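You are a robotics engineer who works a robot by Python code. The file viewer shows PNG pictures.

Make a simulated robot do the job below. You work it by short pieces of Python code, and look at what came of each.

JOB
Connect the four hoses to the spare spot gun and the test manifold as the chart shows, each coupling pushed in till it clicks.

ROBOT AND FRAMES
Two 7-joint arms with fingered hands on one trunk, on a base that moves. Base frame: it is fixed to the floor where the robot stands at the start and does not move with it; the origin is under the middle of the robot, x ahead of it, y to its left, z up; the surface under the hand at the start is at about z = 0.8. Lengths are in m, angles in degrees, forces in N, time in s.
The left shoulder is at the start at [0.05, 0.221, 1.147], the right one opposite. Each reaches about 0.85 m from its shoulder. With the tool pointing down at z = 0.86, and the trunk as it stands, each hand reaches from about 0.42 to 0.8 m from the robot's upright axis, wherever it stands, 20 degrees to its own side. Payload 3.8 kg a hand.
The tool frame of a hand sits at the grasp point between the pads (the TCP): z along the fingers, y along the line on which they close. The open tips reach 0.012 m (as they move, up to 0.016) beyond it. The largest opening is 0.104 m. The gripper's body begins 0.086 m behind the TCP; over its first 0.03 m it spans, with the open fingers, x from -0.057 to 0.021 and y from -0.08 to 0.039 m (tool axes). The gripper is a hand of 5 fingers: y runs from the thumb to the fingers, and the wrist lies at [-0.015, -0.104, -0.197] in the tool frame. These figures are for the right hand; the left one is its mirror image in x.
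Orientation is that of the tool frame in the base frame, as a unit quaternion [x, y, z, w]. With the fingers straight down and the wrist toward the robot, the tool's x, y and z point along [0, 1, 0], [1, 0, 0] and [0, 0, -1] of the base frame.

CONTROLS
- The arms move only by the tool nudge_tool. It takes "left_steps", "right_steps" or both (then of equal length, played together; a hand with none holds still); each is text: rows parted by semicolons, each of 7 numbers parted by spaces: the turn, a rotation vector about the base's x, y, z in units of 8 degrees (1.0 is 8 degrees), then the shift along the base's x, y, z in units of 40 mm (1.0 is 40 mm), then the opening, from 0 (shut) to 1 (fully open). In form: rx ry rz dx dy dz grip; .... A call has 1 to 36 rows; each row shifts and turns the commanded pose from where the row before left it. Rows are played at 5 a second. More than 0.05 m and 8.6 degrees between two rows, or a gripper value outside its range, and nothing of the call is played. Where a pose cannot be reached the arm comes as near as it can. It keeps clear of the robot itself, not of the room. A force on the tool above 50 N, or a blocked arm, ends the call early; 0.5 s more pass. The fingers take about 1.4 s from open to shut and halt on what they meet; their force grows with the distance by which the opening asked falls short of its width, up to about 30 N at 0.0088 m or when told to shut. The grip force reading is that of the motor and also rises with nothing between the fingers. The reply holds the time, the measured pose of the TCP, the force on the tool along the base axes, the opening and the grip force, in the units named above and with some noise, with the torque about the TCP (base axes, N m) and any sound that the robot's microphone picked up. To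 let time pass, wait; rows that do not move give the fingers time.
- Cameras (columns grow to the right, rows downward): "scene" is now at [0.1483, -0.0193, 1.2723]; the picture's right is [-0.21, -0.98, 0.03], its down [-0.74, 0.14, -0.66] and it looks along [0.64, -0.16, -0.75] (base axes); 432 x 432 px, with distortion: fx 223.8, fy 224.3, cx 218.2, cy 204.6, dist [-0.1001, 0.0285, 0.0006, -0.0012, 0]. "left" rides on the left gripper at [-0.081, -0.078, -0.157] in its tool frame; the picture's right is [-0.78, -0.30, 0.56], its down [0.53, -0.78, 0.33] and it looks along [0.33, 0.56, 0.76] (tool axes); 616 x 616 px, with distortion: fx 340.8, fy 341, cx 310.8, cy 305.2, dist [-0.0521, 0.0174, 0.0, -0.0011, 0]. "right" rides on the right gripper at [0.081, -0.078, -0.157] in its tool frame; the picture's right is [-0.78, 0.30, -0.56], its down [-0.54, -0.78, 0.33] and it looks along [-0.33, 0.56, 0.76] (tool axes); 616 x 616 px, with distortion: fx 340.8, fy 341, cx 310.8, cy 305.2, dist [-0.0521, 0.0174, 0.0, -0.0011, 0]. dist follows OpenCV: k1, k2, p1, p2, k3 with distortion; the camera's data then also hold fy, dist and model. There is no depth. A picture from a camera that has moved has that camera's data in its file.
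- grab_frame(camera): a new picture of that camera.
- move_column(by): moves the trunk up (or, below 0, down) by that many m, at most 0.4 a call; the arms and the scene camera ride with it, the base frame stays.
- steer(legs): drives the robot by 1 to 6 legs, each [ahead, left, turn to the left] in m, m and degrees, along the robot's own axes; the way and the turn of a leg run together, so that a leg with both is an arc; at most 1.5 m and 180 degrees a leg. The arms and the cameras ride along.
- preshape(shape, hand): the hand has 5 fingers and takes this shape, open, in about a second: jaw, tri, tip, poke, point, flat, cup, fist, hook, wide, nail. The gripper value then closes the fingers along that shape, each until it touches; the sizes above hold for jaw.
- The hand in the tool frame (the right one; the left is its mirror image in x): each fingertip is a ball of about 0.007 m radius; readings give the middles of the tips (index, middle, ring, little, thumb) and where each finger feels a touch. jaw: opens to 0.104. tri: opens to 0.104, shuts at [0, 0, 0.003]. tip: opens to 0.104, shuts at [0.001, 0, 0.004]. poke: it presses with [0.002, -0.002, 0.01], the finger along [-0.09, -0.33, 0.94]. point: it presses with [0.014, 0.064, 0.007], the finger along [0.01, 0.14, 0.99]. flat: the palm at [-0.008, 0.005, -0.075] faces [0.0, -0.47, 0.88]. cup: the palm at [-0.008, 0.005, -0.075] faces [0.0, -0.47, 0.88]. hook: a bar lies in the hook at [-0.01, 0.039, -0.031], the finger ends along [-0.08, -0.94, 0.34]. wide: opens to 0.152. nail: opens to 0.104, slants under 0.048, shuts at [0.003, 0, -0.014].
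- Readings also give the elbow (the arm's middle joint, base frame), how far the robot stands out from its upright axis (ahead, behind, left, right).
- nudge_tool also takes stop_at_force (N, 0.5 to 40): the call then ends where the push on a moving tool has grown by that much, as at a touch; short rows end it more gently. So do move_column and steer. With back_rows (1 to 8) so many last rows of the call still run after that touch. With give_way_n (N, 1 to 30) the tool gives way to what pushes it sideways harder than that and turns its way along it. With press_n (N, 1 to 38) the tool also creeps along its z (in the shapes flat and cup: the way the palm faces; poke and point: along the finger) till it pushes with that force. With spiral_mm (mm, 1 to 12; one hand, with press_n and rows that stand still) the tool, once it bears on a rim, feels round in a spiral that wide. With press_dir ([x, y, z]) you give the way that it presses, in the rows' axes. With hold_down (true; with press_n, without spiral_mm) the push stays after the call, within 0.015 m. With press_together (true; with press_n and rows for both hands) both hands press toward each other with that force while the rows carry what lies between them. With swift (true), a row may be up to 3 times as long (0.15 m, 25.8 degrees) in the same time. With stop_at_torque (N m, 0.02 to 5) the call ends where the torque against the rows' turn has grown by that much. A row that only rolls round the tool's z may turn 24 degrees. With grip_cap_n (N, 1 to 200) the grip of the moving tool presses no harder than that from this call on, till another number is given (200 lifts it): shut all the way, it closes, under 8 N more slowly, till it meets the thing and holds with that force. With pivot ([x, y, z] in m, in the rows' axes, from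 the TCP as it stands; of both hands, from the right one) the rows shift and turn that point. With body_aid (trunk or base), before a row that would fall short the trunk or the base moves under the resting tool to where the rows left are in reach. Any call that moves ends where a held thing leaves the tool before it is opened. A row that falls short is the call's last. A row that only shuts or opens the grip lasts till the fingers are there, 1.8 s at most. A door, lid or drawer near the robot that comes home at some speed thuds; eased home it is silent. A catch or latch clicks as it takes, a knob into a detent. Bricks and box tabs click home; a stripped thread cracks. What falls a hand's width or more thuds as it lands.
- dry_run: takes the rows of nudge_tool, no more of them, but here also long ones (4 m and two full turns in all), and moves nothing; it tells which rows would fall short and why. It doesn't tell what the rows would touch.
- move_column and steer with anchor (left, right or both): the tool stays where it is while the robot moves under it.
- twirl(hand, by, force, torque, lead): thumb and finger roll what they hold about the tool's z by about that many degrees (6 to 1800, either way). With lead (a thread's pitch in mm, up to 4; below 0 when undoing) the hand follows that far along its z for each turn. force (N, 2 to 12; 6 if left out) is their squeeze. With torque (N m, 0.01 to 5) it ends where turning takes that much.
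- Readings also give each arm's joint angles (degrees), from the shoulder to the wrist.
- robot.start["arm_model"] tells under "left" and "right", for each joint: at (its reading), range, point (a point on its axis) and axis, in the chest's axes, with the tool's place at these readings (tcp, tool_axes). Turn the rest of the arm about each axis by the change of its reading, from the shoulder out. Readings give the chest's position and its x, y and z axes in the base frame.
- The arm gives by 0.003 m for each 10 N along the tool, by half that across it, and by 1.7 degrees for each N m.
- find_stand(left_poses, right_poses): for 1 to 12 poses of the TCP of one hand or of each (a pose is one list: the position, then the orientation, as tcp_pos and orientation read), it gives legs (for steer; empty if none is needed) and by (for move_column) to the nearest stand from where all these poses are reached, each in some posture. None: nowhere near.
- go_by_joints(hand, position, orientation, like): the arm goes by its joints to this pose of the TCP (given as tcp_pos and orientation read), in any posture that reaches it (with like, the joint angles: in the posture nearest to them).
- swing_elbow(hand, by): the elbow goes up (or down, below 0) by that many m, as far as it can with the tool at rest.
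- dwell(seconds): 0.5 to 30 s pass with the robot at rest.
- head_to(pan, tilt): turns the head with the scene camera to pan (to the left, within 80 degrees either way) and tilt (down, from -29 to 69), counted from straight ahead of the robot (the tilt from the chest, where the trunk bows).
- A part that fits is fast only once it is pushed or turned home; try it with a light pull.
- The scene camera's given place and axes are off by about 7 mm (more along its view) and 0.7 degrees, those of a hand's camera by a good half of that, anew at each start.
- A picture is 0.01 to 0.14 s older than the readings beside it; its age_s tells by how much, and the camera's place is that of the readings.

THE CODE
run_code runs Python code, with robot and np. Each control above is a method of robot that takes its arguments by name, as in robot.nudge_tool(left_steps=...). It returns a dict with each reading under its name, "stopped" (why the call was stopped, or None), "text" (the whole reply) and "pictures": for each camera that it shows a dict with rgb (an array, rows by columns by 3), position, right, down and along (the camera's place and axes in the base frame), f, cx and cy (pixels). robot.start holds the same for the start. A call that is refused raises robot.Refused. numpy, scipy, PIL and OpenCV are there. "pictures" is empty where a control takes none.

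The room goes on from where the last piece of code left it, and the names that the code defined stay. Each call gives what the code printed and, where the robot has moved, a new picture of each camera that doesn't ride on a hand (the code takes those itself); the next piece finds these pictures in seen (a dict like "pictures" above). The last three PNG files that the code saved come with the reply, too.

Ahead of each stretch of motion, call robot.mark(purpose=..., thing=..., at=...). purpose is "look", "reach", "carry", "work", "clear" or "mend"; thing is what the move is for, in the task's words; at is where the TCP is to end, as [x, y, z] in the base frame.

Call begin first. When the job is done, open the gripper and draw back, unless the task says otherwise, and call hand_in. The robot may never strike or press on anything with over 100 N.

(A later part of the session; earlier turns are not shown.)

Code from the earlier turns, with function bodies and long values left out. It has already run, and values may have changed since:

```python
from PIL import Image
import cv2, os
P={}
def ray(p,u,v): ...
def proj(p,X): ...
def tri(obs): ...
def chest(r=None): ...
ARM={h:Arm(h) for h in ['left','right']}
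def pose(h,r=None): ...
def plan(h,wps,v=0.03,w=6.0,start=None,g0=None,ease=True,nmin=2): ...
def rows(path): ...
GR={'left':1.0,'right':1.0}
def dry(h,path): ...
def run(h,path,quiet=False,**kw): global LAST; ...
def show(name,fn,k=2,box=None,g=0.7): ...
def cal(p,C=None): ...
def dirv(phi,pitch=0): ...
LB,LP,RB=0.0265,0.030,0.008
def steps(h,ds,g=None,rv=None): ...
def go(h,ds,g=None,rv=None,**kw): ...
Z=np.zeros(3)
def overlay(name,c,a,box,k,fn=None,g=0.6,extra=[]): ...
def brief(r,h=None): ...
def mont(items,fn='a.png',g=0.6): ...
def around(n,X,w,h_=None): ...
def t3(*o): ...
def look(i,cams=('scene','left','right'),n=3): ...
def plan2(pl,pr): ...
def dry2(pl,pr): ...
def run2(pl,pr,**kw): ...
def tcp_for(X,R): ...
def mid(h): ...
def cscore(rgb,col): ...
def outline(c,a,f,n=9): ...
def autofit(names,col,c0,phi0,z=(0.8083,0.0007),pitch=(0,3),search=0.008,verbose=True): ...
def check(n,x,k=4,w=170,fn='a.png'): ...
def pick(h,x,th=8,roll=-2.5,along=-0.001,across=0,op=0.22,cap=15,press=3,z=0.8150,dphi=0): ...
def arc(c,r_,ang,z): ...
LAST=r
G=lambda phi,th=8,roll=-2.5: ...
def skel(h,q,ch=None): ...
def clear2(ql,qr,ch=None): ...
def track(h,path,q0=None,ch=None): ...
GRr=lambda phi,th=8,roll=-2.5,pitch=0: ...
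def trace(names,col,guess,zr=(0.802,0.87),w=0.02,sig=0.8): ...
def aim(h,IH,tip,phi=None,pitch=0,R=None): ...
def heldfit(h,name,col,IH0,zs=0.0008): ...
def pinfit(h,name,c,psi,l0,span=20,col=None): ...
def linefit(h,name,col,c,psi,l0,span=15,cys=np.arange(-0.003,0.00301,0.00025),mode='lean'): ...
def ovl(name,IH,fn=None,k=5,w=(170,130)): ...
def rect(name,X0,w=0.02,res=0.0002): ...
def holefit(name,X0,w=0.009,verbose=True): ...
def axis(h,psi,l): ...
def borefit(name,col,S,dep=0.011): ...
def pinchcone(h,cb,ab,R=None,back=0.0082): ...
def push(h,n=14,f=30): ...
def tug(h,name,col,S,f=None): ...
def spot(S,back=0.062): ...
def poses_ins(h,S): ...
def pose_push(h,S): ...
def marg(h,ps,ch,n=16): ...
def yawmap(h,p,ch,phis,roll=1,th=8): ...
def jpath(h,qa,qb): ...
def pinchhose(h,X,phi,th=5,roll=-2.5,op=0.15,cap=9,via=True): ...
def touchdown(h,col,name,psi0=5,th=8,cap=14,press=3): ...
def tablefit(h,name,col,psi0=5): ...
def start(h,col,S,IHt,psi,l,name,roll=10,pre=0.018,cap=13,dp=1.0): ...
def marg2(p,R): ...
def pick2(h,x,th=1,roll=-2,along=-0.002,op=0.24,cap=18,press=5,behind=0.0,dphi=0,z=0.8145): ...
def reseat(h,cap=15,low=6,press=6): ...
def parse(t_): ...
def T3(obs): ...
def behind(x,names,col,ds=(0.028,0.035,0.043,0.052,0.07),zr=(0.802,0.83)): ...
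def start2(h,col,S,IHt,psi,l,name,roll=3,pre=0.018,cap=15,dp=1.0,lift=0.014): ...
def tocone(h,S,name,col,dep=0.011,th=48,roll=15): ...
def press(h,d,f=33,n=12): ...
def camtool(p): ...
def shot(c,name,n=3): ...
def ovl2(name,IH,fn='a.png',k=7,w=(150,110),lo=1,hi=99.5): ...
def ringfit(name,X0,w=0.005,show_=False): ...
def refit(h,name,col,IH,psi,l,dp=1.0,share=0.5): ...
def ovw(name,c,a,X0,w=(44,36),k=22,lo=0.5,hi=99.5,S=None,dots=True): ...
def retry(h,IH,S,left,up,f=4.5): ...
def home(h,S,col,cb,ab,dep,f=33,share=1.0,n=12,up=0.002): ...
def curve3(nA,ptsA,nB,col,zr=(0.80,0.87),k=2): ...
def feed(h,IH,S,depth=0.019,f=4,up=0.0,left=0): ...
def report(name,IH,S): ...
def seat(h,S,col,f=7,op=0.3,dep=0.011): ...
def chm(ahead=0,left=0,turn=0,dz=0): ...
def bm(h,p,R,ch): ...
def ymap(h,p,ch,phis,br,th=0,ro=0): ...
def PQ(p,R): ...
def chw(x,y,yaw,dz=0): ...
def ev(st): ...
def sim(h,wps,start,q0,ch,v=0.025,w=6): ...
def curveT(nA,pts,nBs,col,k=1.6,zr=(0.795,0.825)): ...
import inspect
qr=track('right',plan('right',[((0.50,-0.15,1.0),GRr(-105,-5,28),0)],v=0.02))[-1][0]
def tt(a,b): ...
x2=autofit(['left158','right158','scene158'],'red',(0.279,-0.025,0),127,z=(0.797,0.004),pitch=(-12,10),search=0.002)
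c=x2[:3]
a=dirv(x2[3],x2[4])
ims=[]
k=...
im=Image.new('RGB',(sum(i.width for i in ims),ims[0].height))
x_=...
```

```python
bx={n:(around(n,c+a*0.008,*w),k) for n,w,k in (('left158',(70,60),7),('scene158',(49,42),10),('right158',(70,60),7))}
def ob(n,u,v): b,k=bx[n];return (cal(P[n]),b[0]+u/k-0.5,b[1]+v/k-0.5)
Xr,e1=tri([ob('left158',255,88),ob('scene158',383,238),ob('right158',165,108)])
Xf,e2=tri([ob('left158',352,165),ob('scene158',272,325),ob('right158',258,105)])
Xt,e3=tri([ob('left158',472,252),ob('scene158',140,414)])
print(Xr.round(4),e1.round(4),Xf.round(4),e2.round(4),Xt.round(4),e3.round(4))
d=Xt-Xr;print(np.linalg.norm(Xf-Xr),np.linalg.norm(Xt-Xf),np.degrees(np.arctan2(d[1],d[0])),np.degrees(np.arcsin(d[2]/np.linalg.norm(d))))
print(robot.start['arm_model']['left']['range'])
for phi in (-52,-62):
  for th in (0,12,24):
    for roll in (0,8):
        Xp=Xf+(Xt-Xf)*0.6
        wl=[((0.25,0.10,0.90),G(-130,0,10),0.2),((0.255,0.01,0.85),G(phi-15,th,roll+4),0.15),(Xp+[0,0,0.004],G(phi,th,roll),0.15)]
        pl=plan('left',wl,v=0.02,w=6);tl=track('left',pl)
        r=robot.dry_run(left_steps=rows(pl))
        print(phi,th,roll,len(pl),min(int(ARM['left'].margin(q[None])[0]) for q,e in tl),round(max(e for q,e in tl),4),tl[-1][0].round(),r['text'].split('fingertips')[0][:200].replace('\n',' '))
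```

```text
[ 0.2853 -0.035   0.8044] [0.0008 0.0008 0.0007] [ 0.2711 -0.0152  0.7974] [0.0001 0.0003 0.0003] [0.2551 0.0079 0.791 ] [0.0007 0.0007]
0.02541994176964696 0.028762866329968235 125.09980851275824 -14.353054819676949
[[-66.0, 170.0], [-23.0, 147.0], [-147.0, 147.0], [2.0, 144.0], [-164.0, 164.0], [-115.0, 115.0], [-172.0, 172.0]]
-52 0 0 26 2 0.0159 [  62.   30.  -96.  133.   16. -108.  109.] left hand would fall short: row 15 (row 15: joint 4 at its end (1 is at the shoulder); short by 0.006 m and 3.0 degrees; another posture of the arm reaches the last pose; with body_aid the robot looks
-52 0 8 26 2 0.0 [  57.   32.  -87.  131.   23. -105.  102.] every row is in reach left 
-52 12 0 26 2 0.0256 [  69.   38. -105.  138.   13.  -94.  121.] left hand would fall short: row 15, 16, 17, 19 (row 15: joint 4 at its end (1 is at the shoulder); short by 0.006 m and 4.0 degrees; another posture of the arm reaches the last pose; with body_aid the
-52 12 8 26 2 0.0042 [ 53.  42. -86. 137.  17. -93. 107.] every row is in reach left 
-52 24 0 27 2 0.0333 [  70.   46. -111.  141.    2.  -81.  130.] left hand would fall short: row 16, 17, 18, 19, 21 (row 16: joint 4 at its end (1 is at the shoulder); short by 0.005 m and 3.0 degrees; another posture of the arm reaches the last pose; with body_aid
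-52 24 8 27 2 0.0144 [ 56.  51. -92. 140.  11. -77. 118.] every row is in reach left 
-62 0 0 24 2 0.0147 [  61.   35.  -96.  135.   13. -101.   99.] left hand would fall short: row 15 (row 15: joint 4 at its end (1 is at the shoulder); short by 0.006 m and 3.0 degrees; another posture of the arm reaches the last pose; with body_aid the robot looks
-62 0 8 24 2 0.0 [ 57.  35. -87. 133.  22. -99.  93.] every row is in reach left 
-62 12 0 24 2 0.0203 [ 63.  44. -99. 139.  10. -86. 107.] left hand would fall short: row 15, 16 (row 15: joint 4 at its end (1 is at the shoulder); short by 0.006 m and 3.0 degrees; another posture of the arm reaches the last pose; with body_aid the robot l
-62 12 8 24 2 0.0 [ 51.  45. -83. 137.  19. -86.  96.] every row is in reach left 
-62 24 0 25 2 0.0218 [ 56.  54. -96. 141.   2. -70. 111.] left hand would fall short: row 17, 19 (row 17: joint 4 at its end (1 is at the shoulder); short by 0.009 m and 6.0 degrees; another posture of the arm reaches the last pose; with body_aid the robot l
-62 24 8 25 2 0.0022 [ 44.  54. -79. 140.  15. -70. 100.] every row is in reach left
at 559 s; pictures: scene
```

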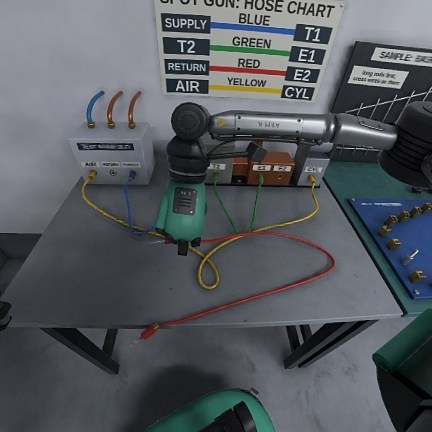

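```python
ap=(Xt-Xr)/np.linalg.norm(Xt-Xr);Xp=Xf+ap*0.016
Rp=G(-56,6,6);tgt=Xp-Rp@[0,0,0.004];print(Xp.round(4),tgt.round(4))
wl=[((0.285,0.115,0.885),G(-135,0,10),0.18),((0.28,0.03,0.838),G(-85,0,12),0.14),(tgt+[0,0,0.024],G(-56,4,9),0.13)]
pl=plan('left',wl,v=0.018,w=6.3);pr=plan('right',[((0.50,-0.15,0.99),GRr(-105,-5,26),0)],v=0.012,w=4)
pr=pr+[pr[-1]]*(len(pl)-len(pr))
tl=track('left',pl);tr=track('right',pr)
print([int(ARM['left'].margin(q[None])[0]) for q,e in tl],max(e for q,e in tl),tl[-1][0].round())
print(min(clear2(a[0],b[0]) for a,b in zip(tl,tr)))
dry2(pl,pr)
for X,R in (((0.47,0.165,0.812),G(-155,-10,4)),((0.50,0.18,0.812),G(-160,-10,4)),((0.53,0.20,0.812),G(-165,-12,4)),((0.50,0.24,0.812),G(-160,-10,4))):
    _=sim('left',[(tgt+[0.01,0.01,0.03],G(-62,4,10),0),((0.33,0.07,0.85),G(-100,0,10),0),((0.41,0.145,0.845),G(-135,-6,6),0),(X,R,0)],(tgt,Rp),tl[-1][0],chest())
```

```text
[ 0.2622 -0.0025  0.7934] [ 0.2623 -0.0019  0.7974]
[30, 29, 28, 27, 26, 25, 23, 22, 19, 17, 15, 13, 11, 10, 10, 10, 10, 9, 9, 8, 8, 8, 8, 8] 2.040580325684351e-09 [  55.   36.  -82.  136.   25. -102.   98.]
0.162
dry 23 every row is in reach
left 
left 22 [8, 8, 8, 8, 9, 9, 10, 12, 14, 17, 20, 24, 28, 33, 38, 43, 47, 52, 56, 56, 55, 55] err 0.0000 jump 12 [ 72.  34. -73.  75.  93. -60. -62.]
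left 23 [8, 8, 8, 8, 9, 9, 10, 11, 13, 16, 20, 23, 27, 32, 37, 42, 48, 54, 55, 54, 52, 51, 49] err 0.0000 jump 12 [ 74.  26. -72.  59.  97. -65. -76.]
left 25 [8, 8, 8, 8, 9, 9, 10, 11, 13, 15, 18, 21, 25, 29, 34, 39, 45, 51, 55, 54, 52, 51, 48, 44, 36] err 0.0000 jump 12 [ 78.  16. -70.  39. 100. -69. -92.]
left 25 [8, 8, 8, 8, 9, 9, 10, 11, 13, 15, 18, 21, 25, 29, 34, 39, 45, 51, 55, 54, 52, 51, 49, 47, 44] err 0.0000 jump 12 [ 76.  25. -70.  47. 100. -69. -87.]
at 559 s; pictures: scene
```

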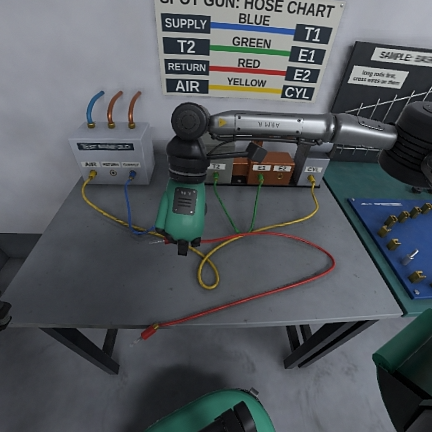

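```python
robot.mark(purpose='reach',thing='second red coupling, by its pin',at=tgt.tolist())
r=run2(pl,pr,grip_cap_n=12);print(r['right_fingertips'],r['left_fingertips'])
look(159,n=4);show('scene159','a.png',2.3);show('right159','b.png',1.6);show('left159','c.png',1.6)
```

```text
t 564.0 stopped: None base [-0.0177, -0.157, 24.9]
left [0.2634, -0.0001, 0.8221] [0.466, 0.881, -0.086, -0.005] F [0.2, -1.1, -1.0] M [0.0, 0.02, 0.01] open 0.0143 gf 0.1 q [53.7, 36.1, -80.2, 135.6, 23.9, -102.5, 96.9]
right [0.5001, -0.1485, 0.9898] [-0.601, 0.765, -0.155, 0.17] F [0.3, 0.6, -0.5] M [0.04, 0.0, -0.01] open 0.0 gf 11.9 q [108.1, 54.2, -92.9, 103.3, -71.7, 90.3, 86.9]
  > left joints allow a turn about the tool's z of: [270.0, -60.0]
  > right joints allow a turn about the tool's z of: [80.0, -270.0]
  err left [1.1 1.8 0.7]
  err right [ 0.1  1.5 -0.2]
[[0.008, 0.0055, 0.0051], [-0.0095, 0.0062, 0.0051], [-0.0253, -0.0042, -0.0657], [-0.0371, -0.0058, -0.0714], [-0.0009, -0.0094, 0.0033]] [[-0.0092, 0.014, 0.0037], [0.0091, 0.0139, 0.0044], [0.025, -0.007, -0.0552], [0.0359, -0.009, -0.0619], [0.0005, -0.0146, 0.0028]]
at 564 s; pictures: scene, a.png, b.png, c.png
```

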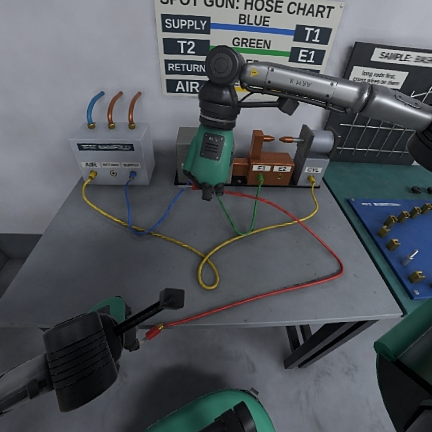

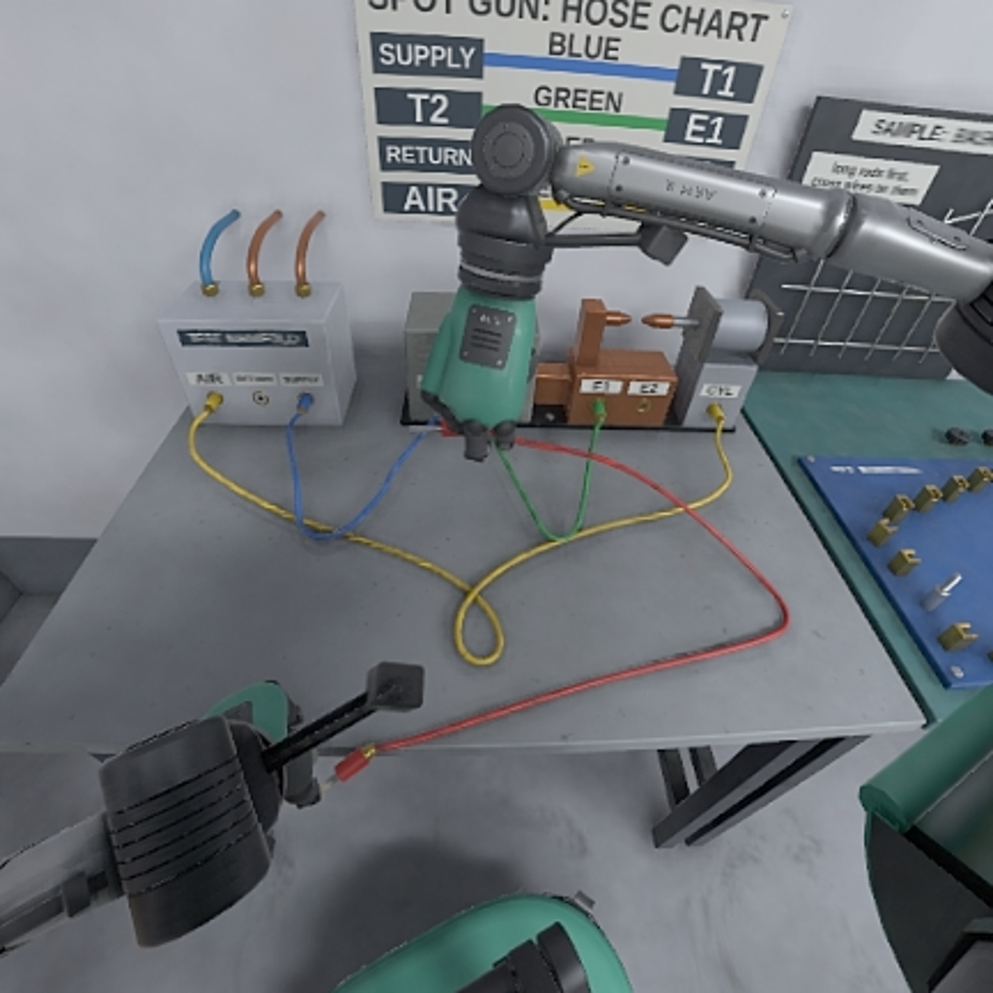

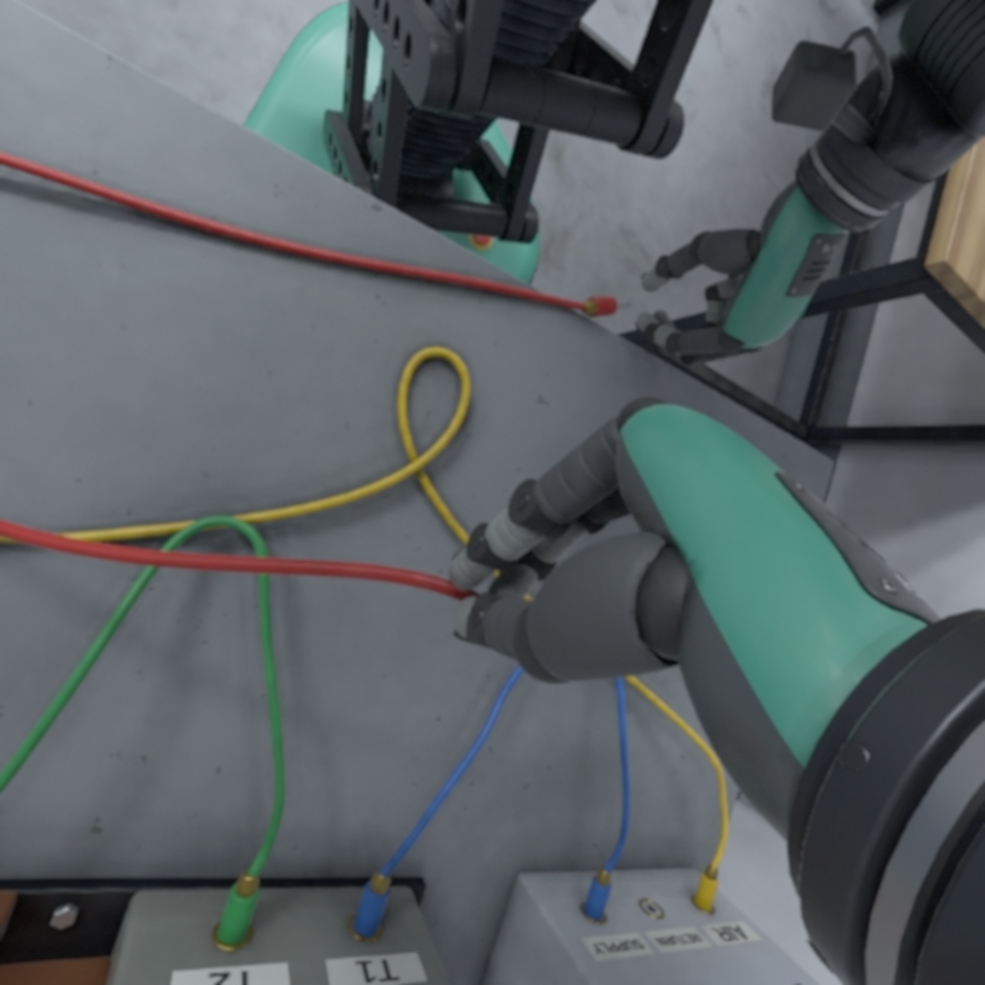

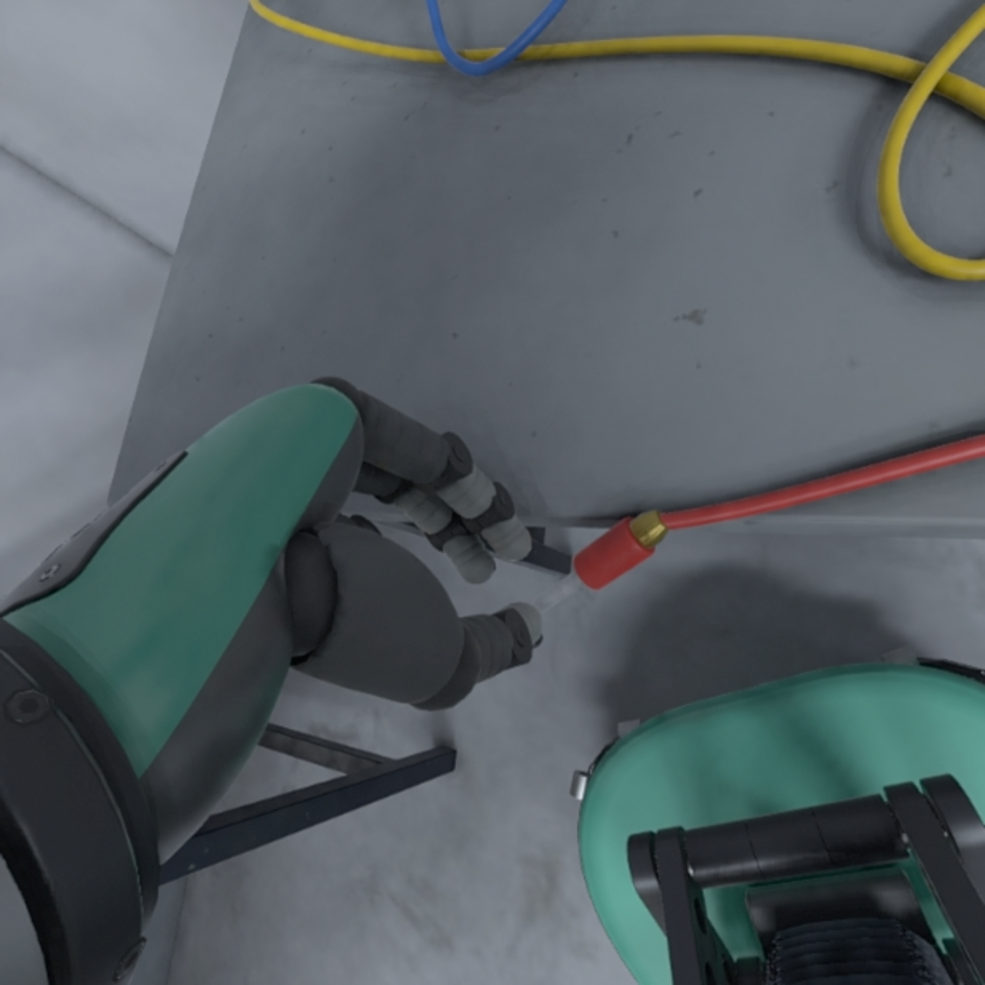

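```python
bx={'left159':((320,300,430,400),6),'scene159':((124,310,179,360),12),'right159':((355,160,430,235),8)}
mont([(n,b,k) for n,(b,k) in bx.items()],g=0.7)
g=[(0.2975,-0.07,-70),(0.301,-0.08,-70),(0.308,-0.1,-71),(0.32,-0.14,-72)]
trace(['right159','left159'],'red',g,zr=(0.795,0.815),w=0.01);
```

```text
[ 0.2967 -0.0703  0.8015] 0.86
[ 0.2995 -0.0805  0.801 ] 0.86
[ 0.3061 -0.1007  0.8025] 0.87
[ 0.3189 -0.1404  0.795 ] 0.62
at 564 s; pictures: a.png
```

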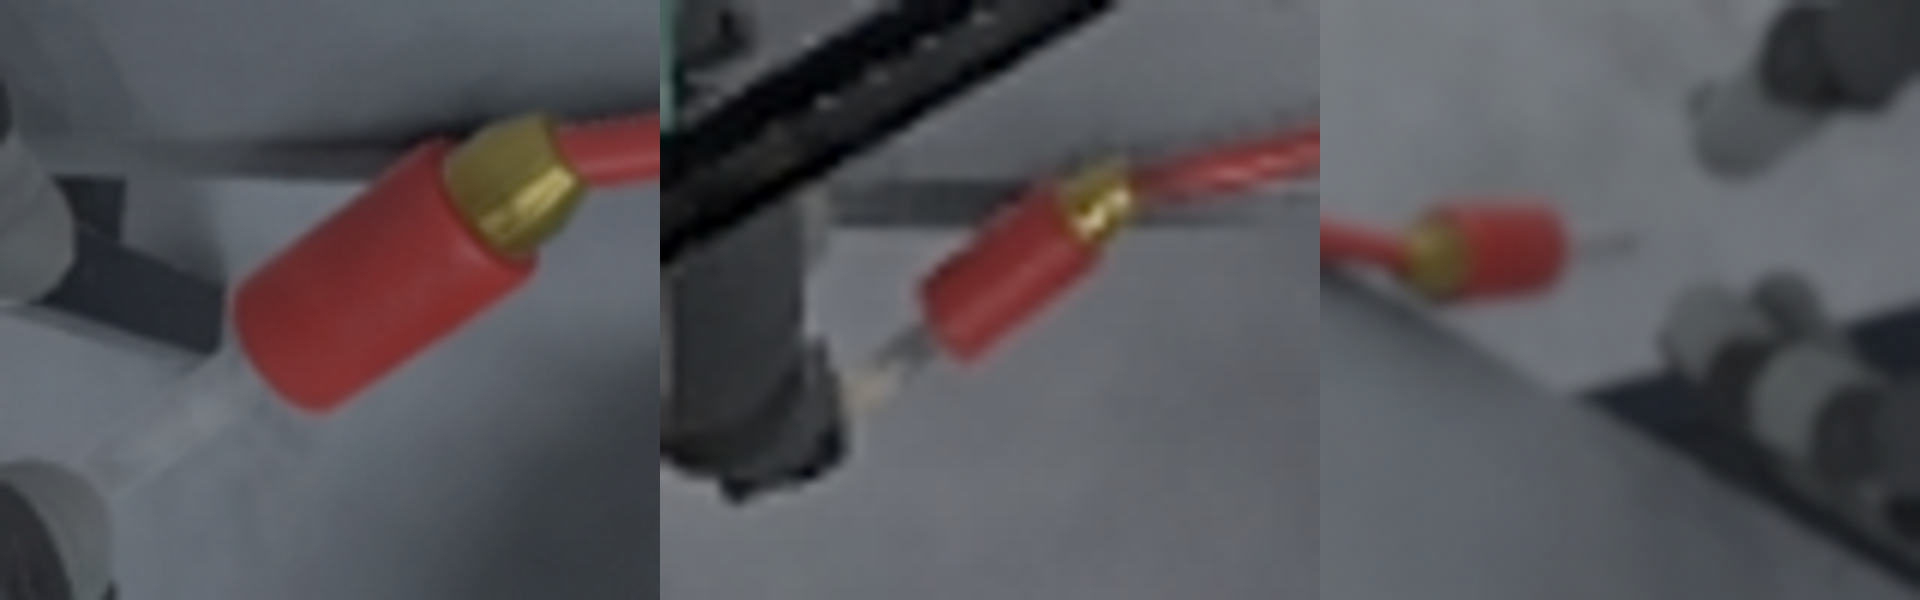

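```python
Xr,e1=tri([ob('left159',482,203),ob('scene159',1080-660,218),ob('right159',1452-1320,253)])
Xf,e2=tri([ob('left159',278,352),ob('scene159',945-660,322),ob('right159',1540-1320,248)])
Xt,e3=tri([ob('left159',75,500),ob('scene159',825-660,415),ob('right159',1638-1320,240)])
print(Xr.round(4),e1.round(4),Xf.round(4),e2.round(4),Xt.round(4),e3.round(4))
d=Xf-Xr;print(np.linalg.norm(d),np.degrees(np.arctan2(d[1],d[0])),np.degrees(np.arcsin(d[2]/np.linalg.norm(d))))
d=Xt-Xr;print(np.linalg.norm(d),np.degrees(np.arctan2(d[1],d[0])),np.degrees(np.arcsin(d[2]/np.linalg.norm(d))))
ap=d/np.linalg.norm(d);c=(Xr+Xf)/2
tp,tR=pose('left');print('tool',tp,[(tR.T@(X-tp)*1e3).round(1) for X in (Xf,Xf+ap*0.016,Xf+ap*0.03)])
ims=[]
for n,(b,k) in bx.items():
    overlay(n,c,ap,b,k,'t.png');im=np.array(Image.open('t.png').convert('RGB'))
    for ft in np.array(LAST['left_fingertips'])[[0,1,4]]:
        q=(proj(cal(P[n]),tp+tR@ft)[0]-b[:2]+.5)*k;cv2.circle(im,(int(q[0]),int(q[1])),4,(0,255,0),-1)
    ims.append(Image.fromarray(im))
im=Image.new('RGB',(sum(i.width for i in ims),ims[0].height));x_=0
for i in ims: im.paste(i,(x_,0));x_+=i.width
im.save('a.png')
import os;os.remove('t.png')
```

```text
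[ 0.2862 -0.0437  0.8053] [0.0004 0.0012 0.0009] [ 0.2719 -0.0228  0.7954] [0.0003 0.001  0.0007] [ 0.2573 -0.0033  0.7915] [0.003  0.0031 0.0021]
0.027185832782045418 124.35822856480117 -21.24297480503462
0.051559452168595886 125.59338945862491 -15.430721419582907
tool [ 0.2622 -0.0012  0.8219] [array([-21.3,   0.2,  28.4]), array([-5.7,  0.4, 31.6]), array([ 8.1,  0.6, 34.3])]
at 564 s; pictures: a.png
```

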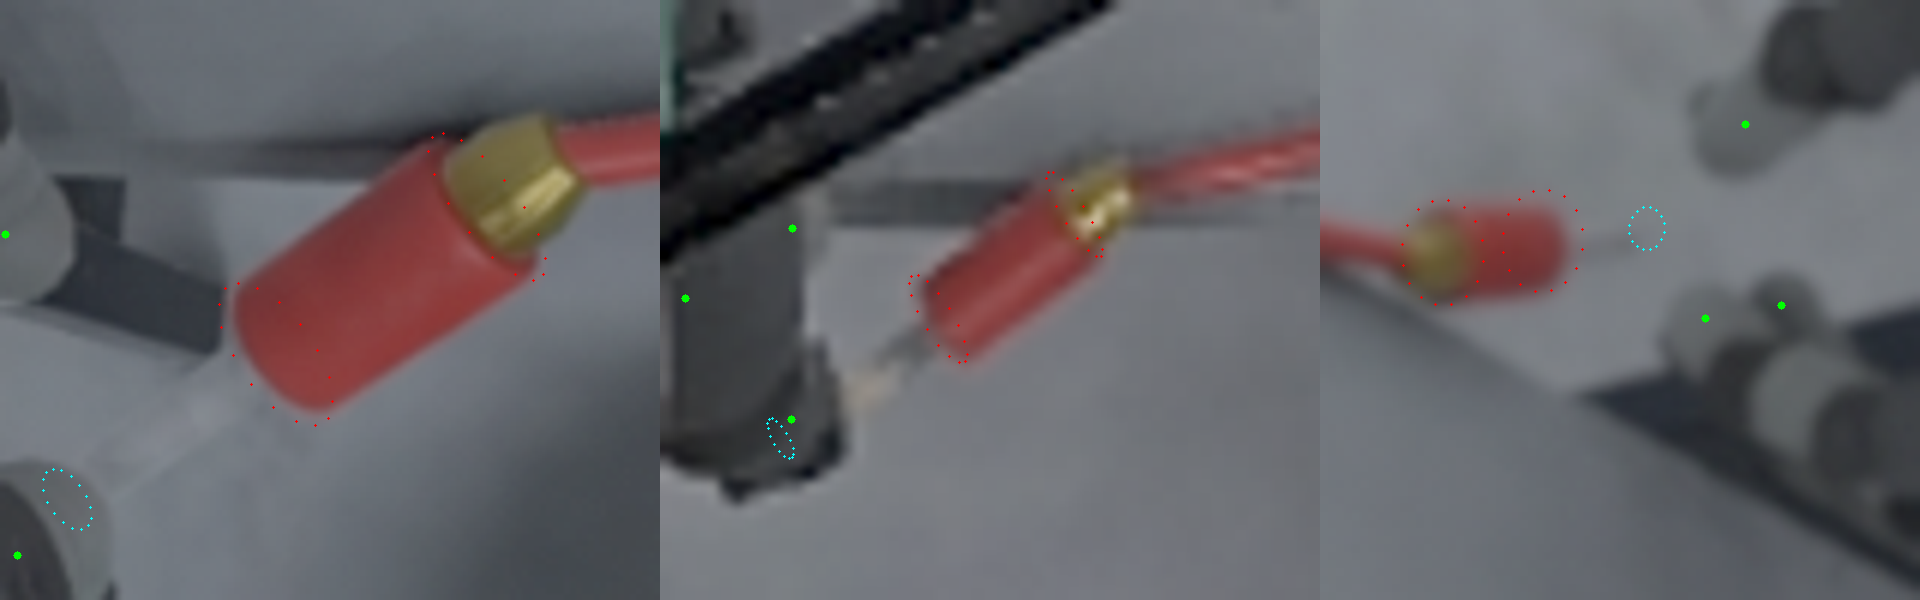

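```python
h='left';ap=dirv(125,-19);Xp=Xf+ap*0.0168
Rp=G(-55,7,5);tgt=Xp-Rp@[0,0.0008,0.0034];print(Xp.round(4),tgt.round(4))
pl=plan(h,[(tgt+Rp@[0,0,-0.014],Rp,0.12),(tgt,Rp,0.115)],v=0.007,w=3)
print([int(ARM[h].margin(q[None])[0]) for q,e in track(h,pl)]);r=dry(h,pl)
if 'every row' in r['text']:
    robot.mark(purpose='reach',thing='second red coupling, by its pin',at=tgt.tolist())
    r=run(h,pl,stop_at_force=4)
    look(160,('left','right'),n=3)
    mont([('left160',(280,290,420,420),5),('right160',(355,160,430,235),8)],g=0.7)
    tp,tR=pose(h);print((tR.T@(Xp-tp)*1e3).round(1),r['left_fingertips'])
```

```text
[ 0.2628 -0.0098  0.7899] [ 0.2622 -0.0097  0.7934]
[8, 8, 8, 7, 8, 9, 9]
dry 6 rows: every row is in reach
left fingertips at the last pose, as now bent (base frame): [[0.279, -0.009, 0.789], [0.269, 0.005, 0.787], [0.243, 0.015, 0.846], [0.235, 0.024, 0.851], [0.25, -0.018, 0.792]]
t 565.8 stopped: None base [-0.0178, -0.157, 24.9]
left [0.2622, -0.0088, 0.7932] [0.46, 0.885, -0.067, 0.033] F [-2.6, 0.1, 2.2] M [0.01, -0.07, 0.02] open 0.0119 gf 0.1 q [51.4, 36.3, -86.5, 134.6, 13.4, -98.5, 101.7]
  > left_touch: [[-0.0131, 0.0272, -0.0066], -, -, -, -]
  > left joints allow a turn about the tool's z of: [90.0, -20.0]
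  err mm [ 0.   0.9 -0.2] deg [ 0.   0.1 -0.2]
[-0.7 -0.1  3.9] [[-0.0073, 0.0116, 0.0024], [0.009, 0.0126, 0.0041], [0.025, -0.007, -0.0552], [0.0359, -0.009, -0.0619], [-0.0002, -0.0143, 0.0033]]
at 566 s; pictures: scene, a.png
```

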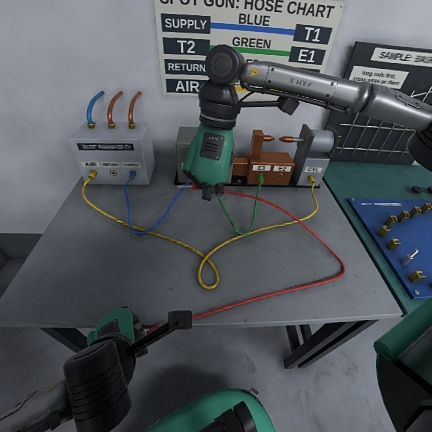

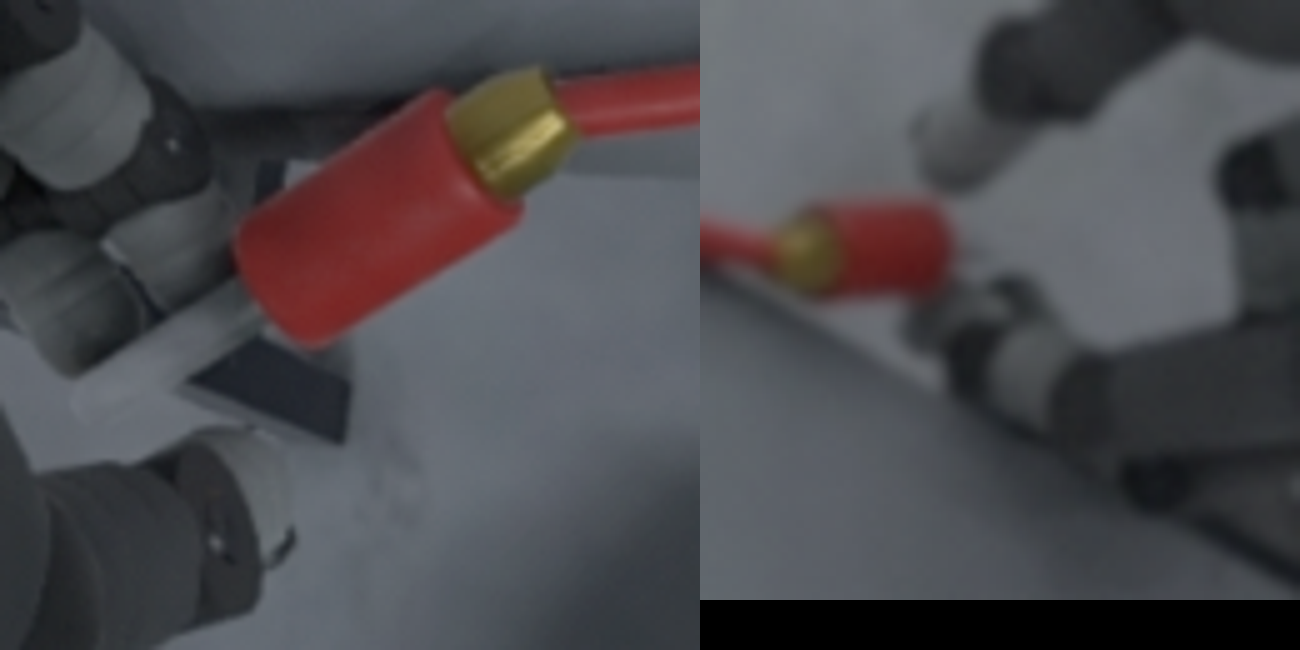

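```python
r=robot.nudge_tool(left_steps=steps(h,[[-0.0005,0,0.0005]],0.08)+'; '+steps(h,[Z,Z],0),grip_cap_n=14);GR[h]=0;brief(r,h);print(r['left_fingertips'])
look(161,('left','right'),n=3)
mont([('left161',(280,290,420,420),5),('right161',(355,160,430,235),8)],g=0.7)
```

```text
t 567.2 stopped: None base [-0.0177, -0.157, 24.9]
left [0.2621, -0.0084, 0.7941] [0.459, 0.885, -0.067, 0.032] F [0.3, 0.3, -0.1] M [-0.03, -0.01, 0.02] open 0.0 gf 14.0 q [51.5, 36.4, -86.4, 134.6, 13.6, -98.5, 101.6]
  > left_mean force: [0.2, -0.22, 0.08]
  > right_mean force: [0.09, -0.13, -0.4]
  > left joints allow a turn about the tool's z of: [90.0, -20.0]
[[-0.0072, 0.0058, 0.0034], [0.0089, 0.0048, 0.0044], [0.0249, -0.0072, -0.0558], [0.0359, -0.0082, -0.0619], [0.0, -0.0057, 0.0031]]
at 567 s; pictures: scene, a.png
```

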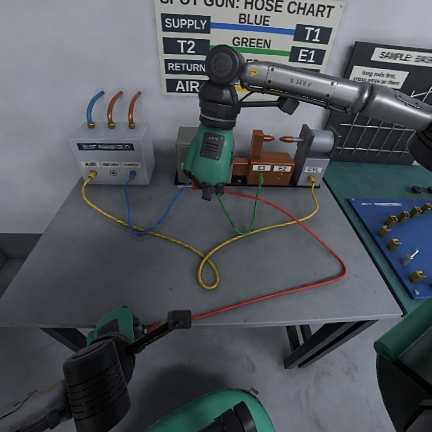

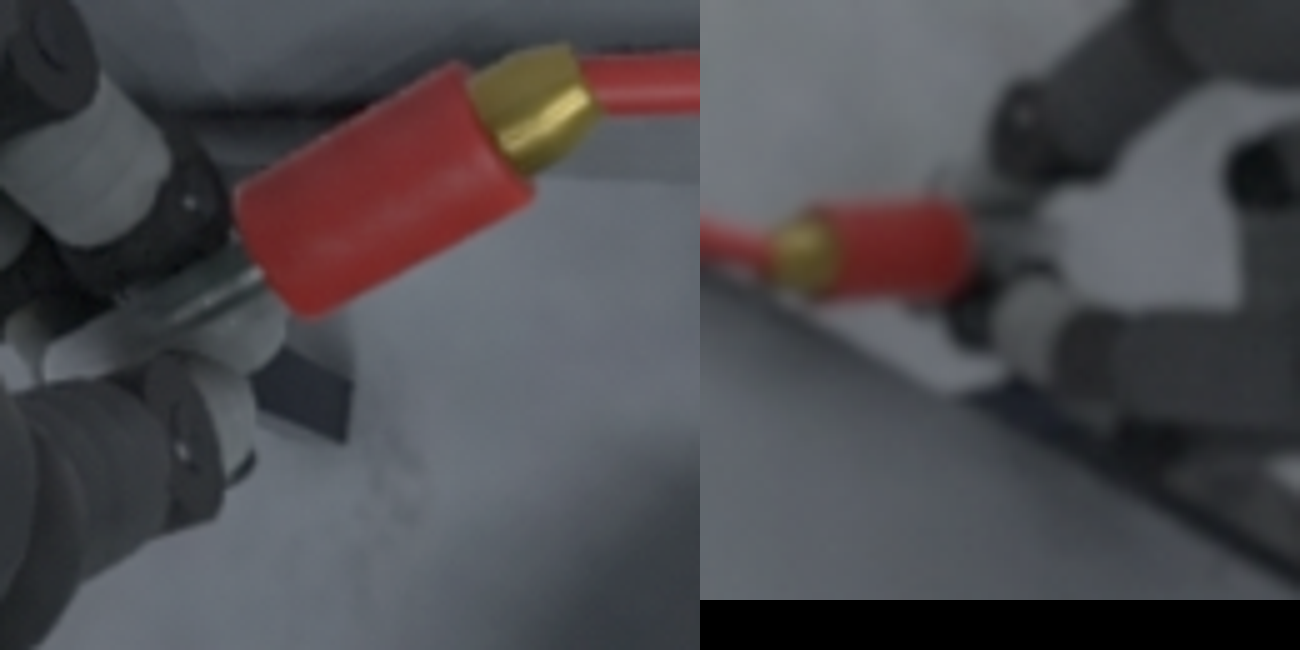

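```python
for i,pts in ((160,[((482,152),(120,250)),((275,292),(222,246))]),(161,[((495,128),(120,250)),((275,255),(243,245))])):
    bx={'left%d'%i:((280,290,420,420),5),'right%d'%i:((355,160,430,235),8)};tp,tR=P['left%d'%i]['tool'];XX=[]
    for a_,b_ in pts:
        X,e=tri([ob('left%d'%i,*a_),ob('right%d'%i,*b_)]);XX.append(X);print(i,X.round(4),e.round(4),(tR.T@(X-tp)*1e3).round(1))
    d=XX[1]-XX[0];print('  len %.1f'%(np.linalg.norm(d)*1e3),'pitch %.1f'%np.degrees(np.arcsin(d[2]/np.linalg.norm(d))),'pin16',(tR.T@(XX[1]+d/np.linalg.norm(d)*0.016-tp)*1e3).round(1))
mont([('left160',(270,290,420,400),6),('left161',(270,290,420,400),6)],g=0.6)
```

```text
160 [ 0.2878 -0.0451  0.8066] [0.0007 0.0007] [-45.6  -1.2  -7.4]
160 [ 0.2733 -0.0228  0.7984] [0.0008 0.0008] [-18.2   0.3  -2.6]
  len 27.9 pitch -17.2 pin16 [-2.5  1.2  0.2]
161 [ 0.2894 -0.0473  0.8091] [0.0001 0.0001] [-47.8  -0.   -9.4]
161 [ 0.2756 -0.025   0.8056] [0.0005 0.0005] [-21.4   1.7  -9.1]
  len 26.5 pitch -7.6 pin16 [-5.4  2.7 -9. ]
at 567 s; pictures: a.png
```

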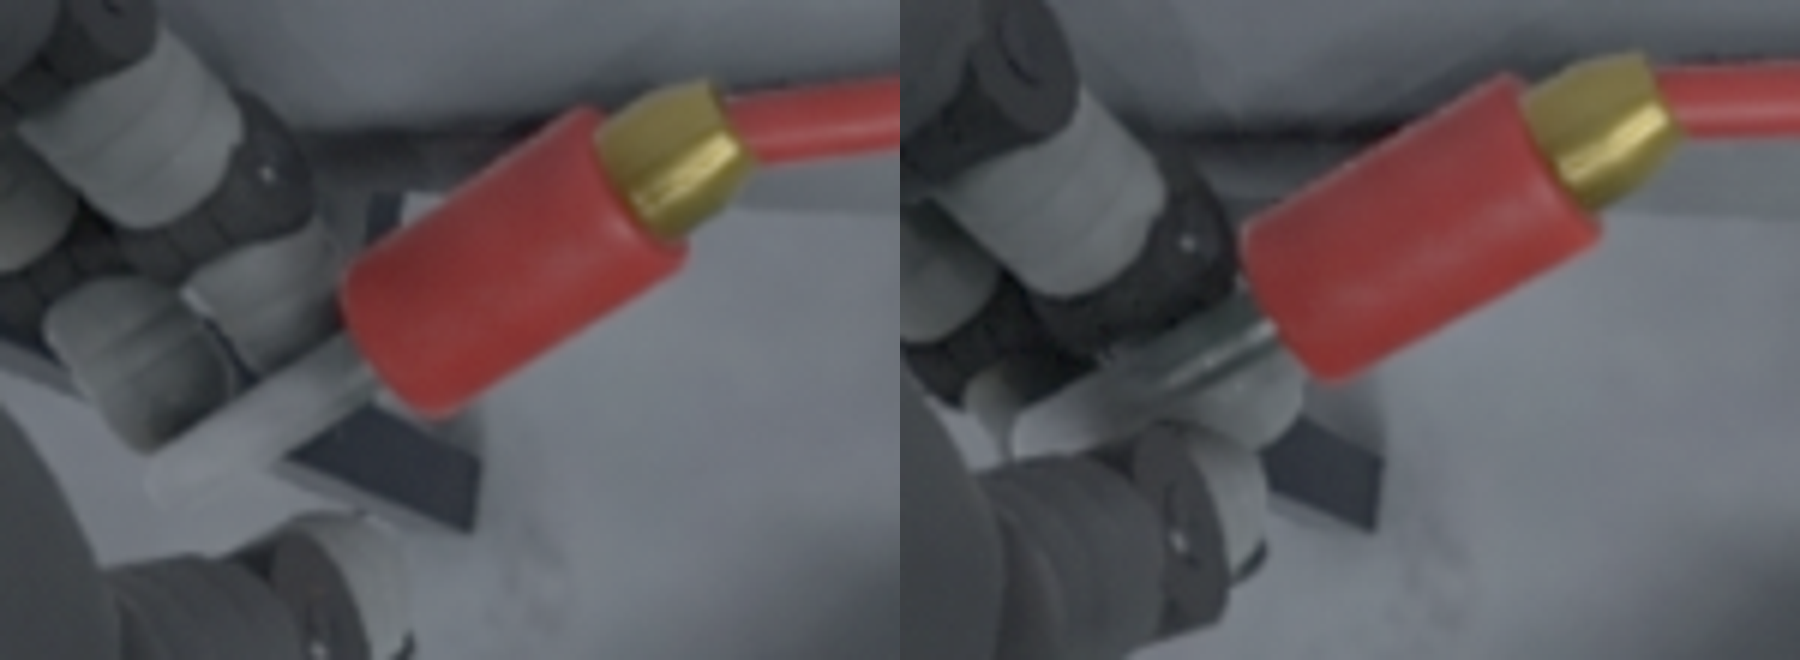

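```python
tp,tR=pose(h);tg=tp+tR@[-0.002,0.0008,-0.0055]
robot.mark(purpose='mend',thing='second red coupling, by its pin',at=tg.tolist())
r=run(h,[(tp,tR,0),(tp,tR,0.06),(tp+(tg-tp)*0.5,tR,0.105),(tg,tR,0.105),(tg,tR,0.105)]);print(r['left_fingertips'])
look(162,('left','right'),n=3)
mont([('left162',(280,290,420,420),5),('right162',(355,160,430,235),8)],g=0.7)
```

```text
t 568.7 stopped: None base [-0.0177, -0.157, 24.9]
left [0.2644, -0.0093, 0.7983] [0.46, 0.885, -0.066, 0.032] F [-0.5, 0.4, 0.6] M [-0.01, -0.04, -0.04] open 0.0117 gf 0.0 q [51.8, 35.9, -85.7, 134.9, 14.3, -99.4, 101.3]
  > left joints allow a turn about the tool's z of: [90.0, -20.0]
  err mm [ 0.7  1.1 -1.5] deg [ 0.1 -0.1 -0.1]
[[-0.0089, 0.011, 0.004], [0.009, 0.0121, 0.0042], [0.0249, -0.0072, -0.0558], [0.0359, -0.0082, -0.0619], [0.0002, -0.0132, 0.003]]
at 569 s; pictures: scene, a.png
```

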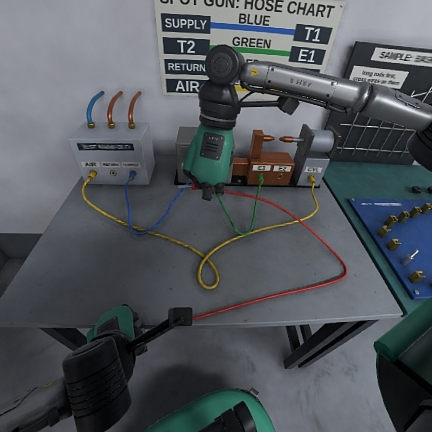

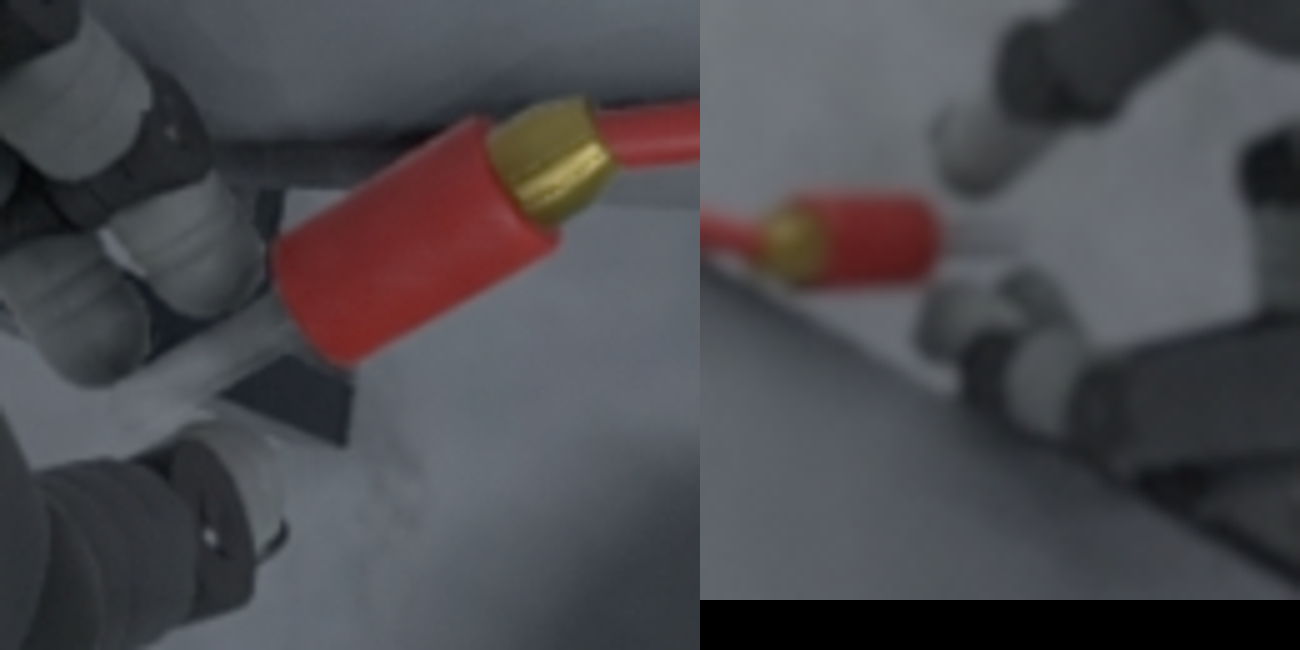

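```python
def rel2(i,pts):
    global bx
    bx={'left%d'%i:((280,290,420,420),5),'right%d'%i:((355,160,430,235),8)};tp,tR=P['left%d'%i]['tool'];XX=[]
    for a_,b_ in pts:
        X,e=tri([ob('left%d'%i,*a_),ob('right%d'%i,*b_)]);XX.append(X);print(i,X.round(4),e.round(4),(tR.T@(X-tp)*1e3).round(1))
    d=XX[1]-XX[0];print('  len %.1f'%(np.linalg.norm(d)*1e3),'pitch %.1f'%np.degrees(np.arcsin(d[2]/np.linalg.norm(d))),'pin16',(tR.T@(XX[1]+d/np.linalg.norm(d)*0.016-tp)*1e3).round(1))
    return XX
XX=rel2(162,[((520,178),(108,243)),((312,305),(212,238)),((112,412),(318,236))])
tp,tR=P['left162']['tool']
# check the two cameras against each other on the left fingertips
for nm,ft in zip(('index','middle','thumb'),np.array(LAST['left_fingertips'])[[0,1,4]]):
    print(nm,[((proj(cal(P[n]),tp+tR@ft)[0]-b[:2]+.5)*k).round() for n,(b,k) in bx.items()])
```

```text
162 [ 0.2886 -0.0484  0.8074] [0.0003 0.0003] [-46.5  -3.   -2.7]
162 [ 0.2747 -0.0267  0.8007] [0.0007 0.0007] [-20.1  -1.4   0.8]
162 [ 0.2608 -0.0035  0.7952] [0.0012 0.0012] [7.4 0.9 2.9]
  len 26.7 pitch -14.6 pin16 [-4.2 -0.5  2.9]
index [array([213., 270.]), array([258., 313.])]
middle [array([ 90., 340.]), array([332., 308.])]
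thumb [array([213., 500.]), array([285., 156.])]
at 569 s; pictures: none, as the robot has not moved
```

```python
d=tR@[-0.0035,0,-0.0022]
r=robot.nudge_tool(left_steps=steps(h,[d*0.7,d*0.3,Z],0.095)+'; '+steps(h,[Z,Z],0),grip_cap_n=10);GR[h]=0;brief(r,h);print(r['left_fingertips'])
look(163,('left','right'),n=3)
mont([('left163',(280,290,420,420),5),('right163',(355,160,430,235),8)],g=0.7)
```

```text
t 570.5 stopped: None base [-0.0177, -0.157, 24.9]
left [0.2651, -0.0128, 0.8013] [0.459, 0.885, -0.067, 0.032] F [-0.2, 0.0, -0.4] M [0.01, 0.0, 0.0] open 0.0001 gf 9.3 q [52.0, 35.0, -85.4, 134.6, 14.7, -100.0, 101.2]
  > left_mean force: [-0.04, 0.0, -0.02]
  > right_mean force: [-0.08, -0.01, -0.46]
  > left joints allow a turn about the tool's z of: [90.0, -20.0]
[[-0.0087, 0.0048, 0.0033], [0.0095, 0.004, 0.0026], [0.0249, -0.0074, -0.0572], [0.0361, -0.0076, -0.0634], [-0.0012, -0.0043, 0.0021]]
at 570 s; pictures: scene, a.png
```

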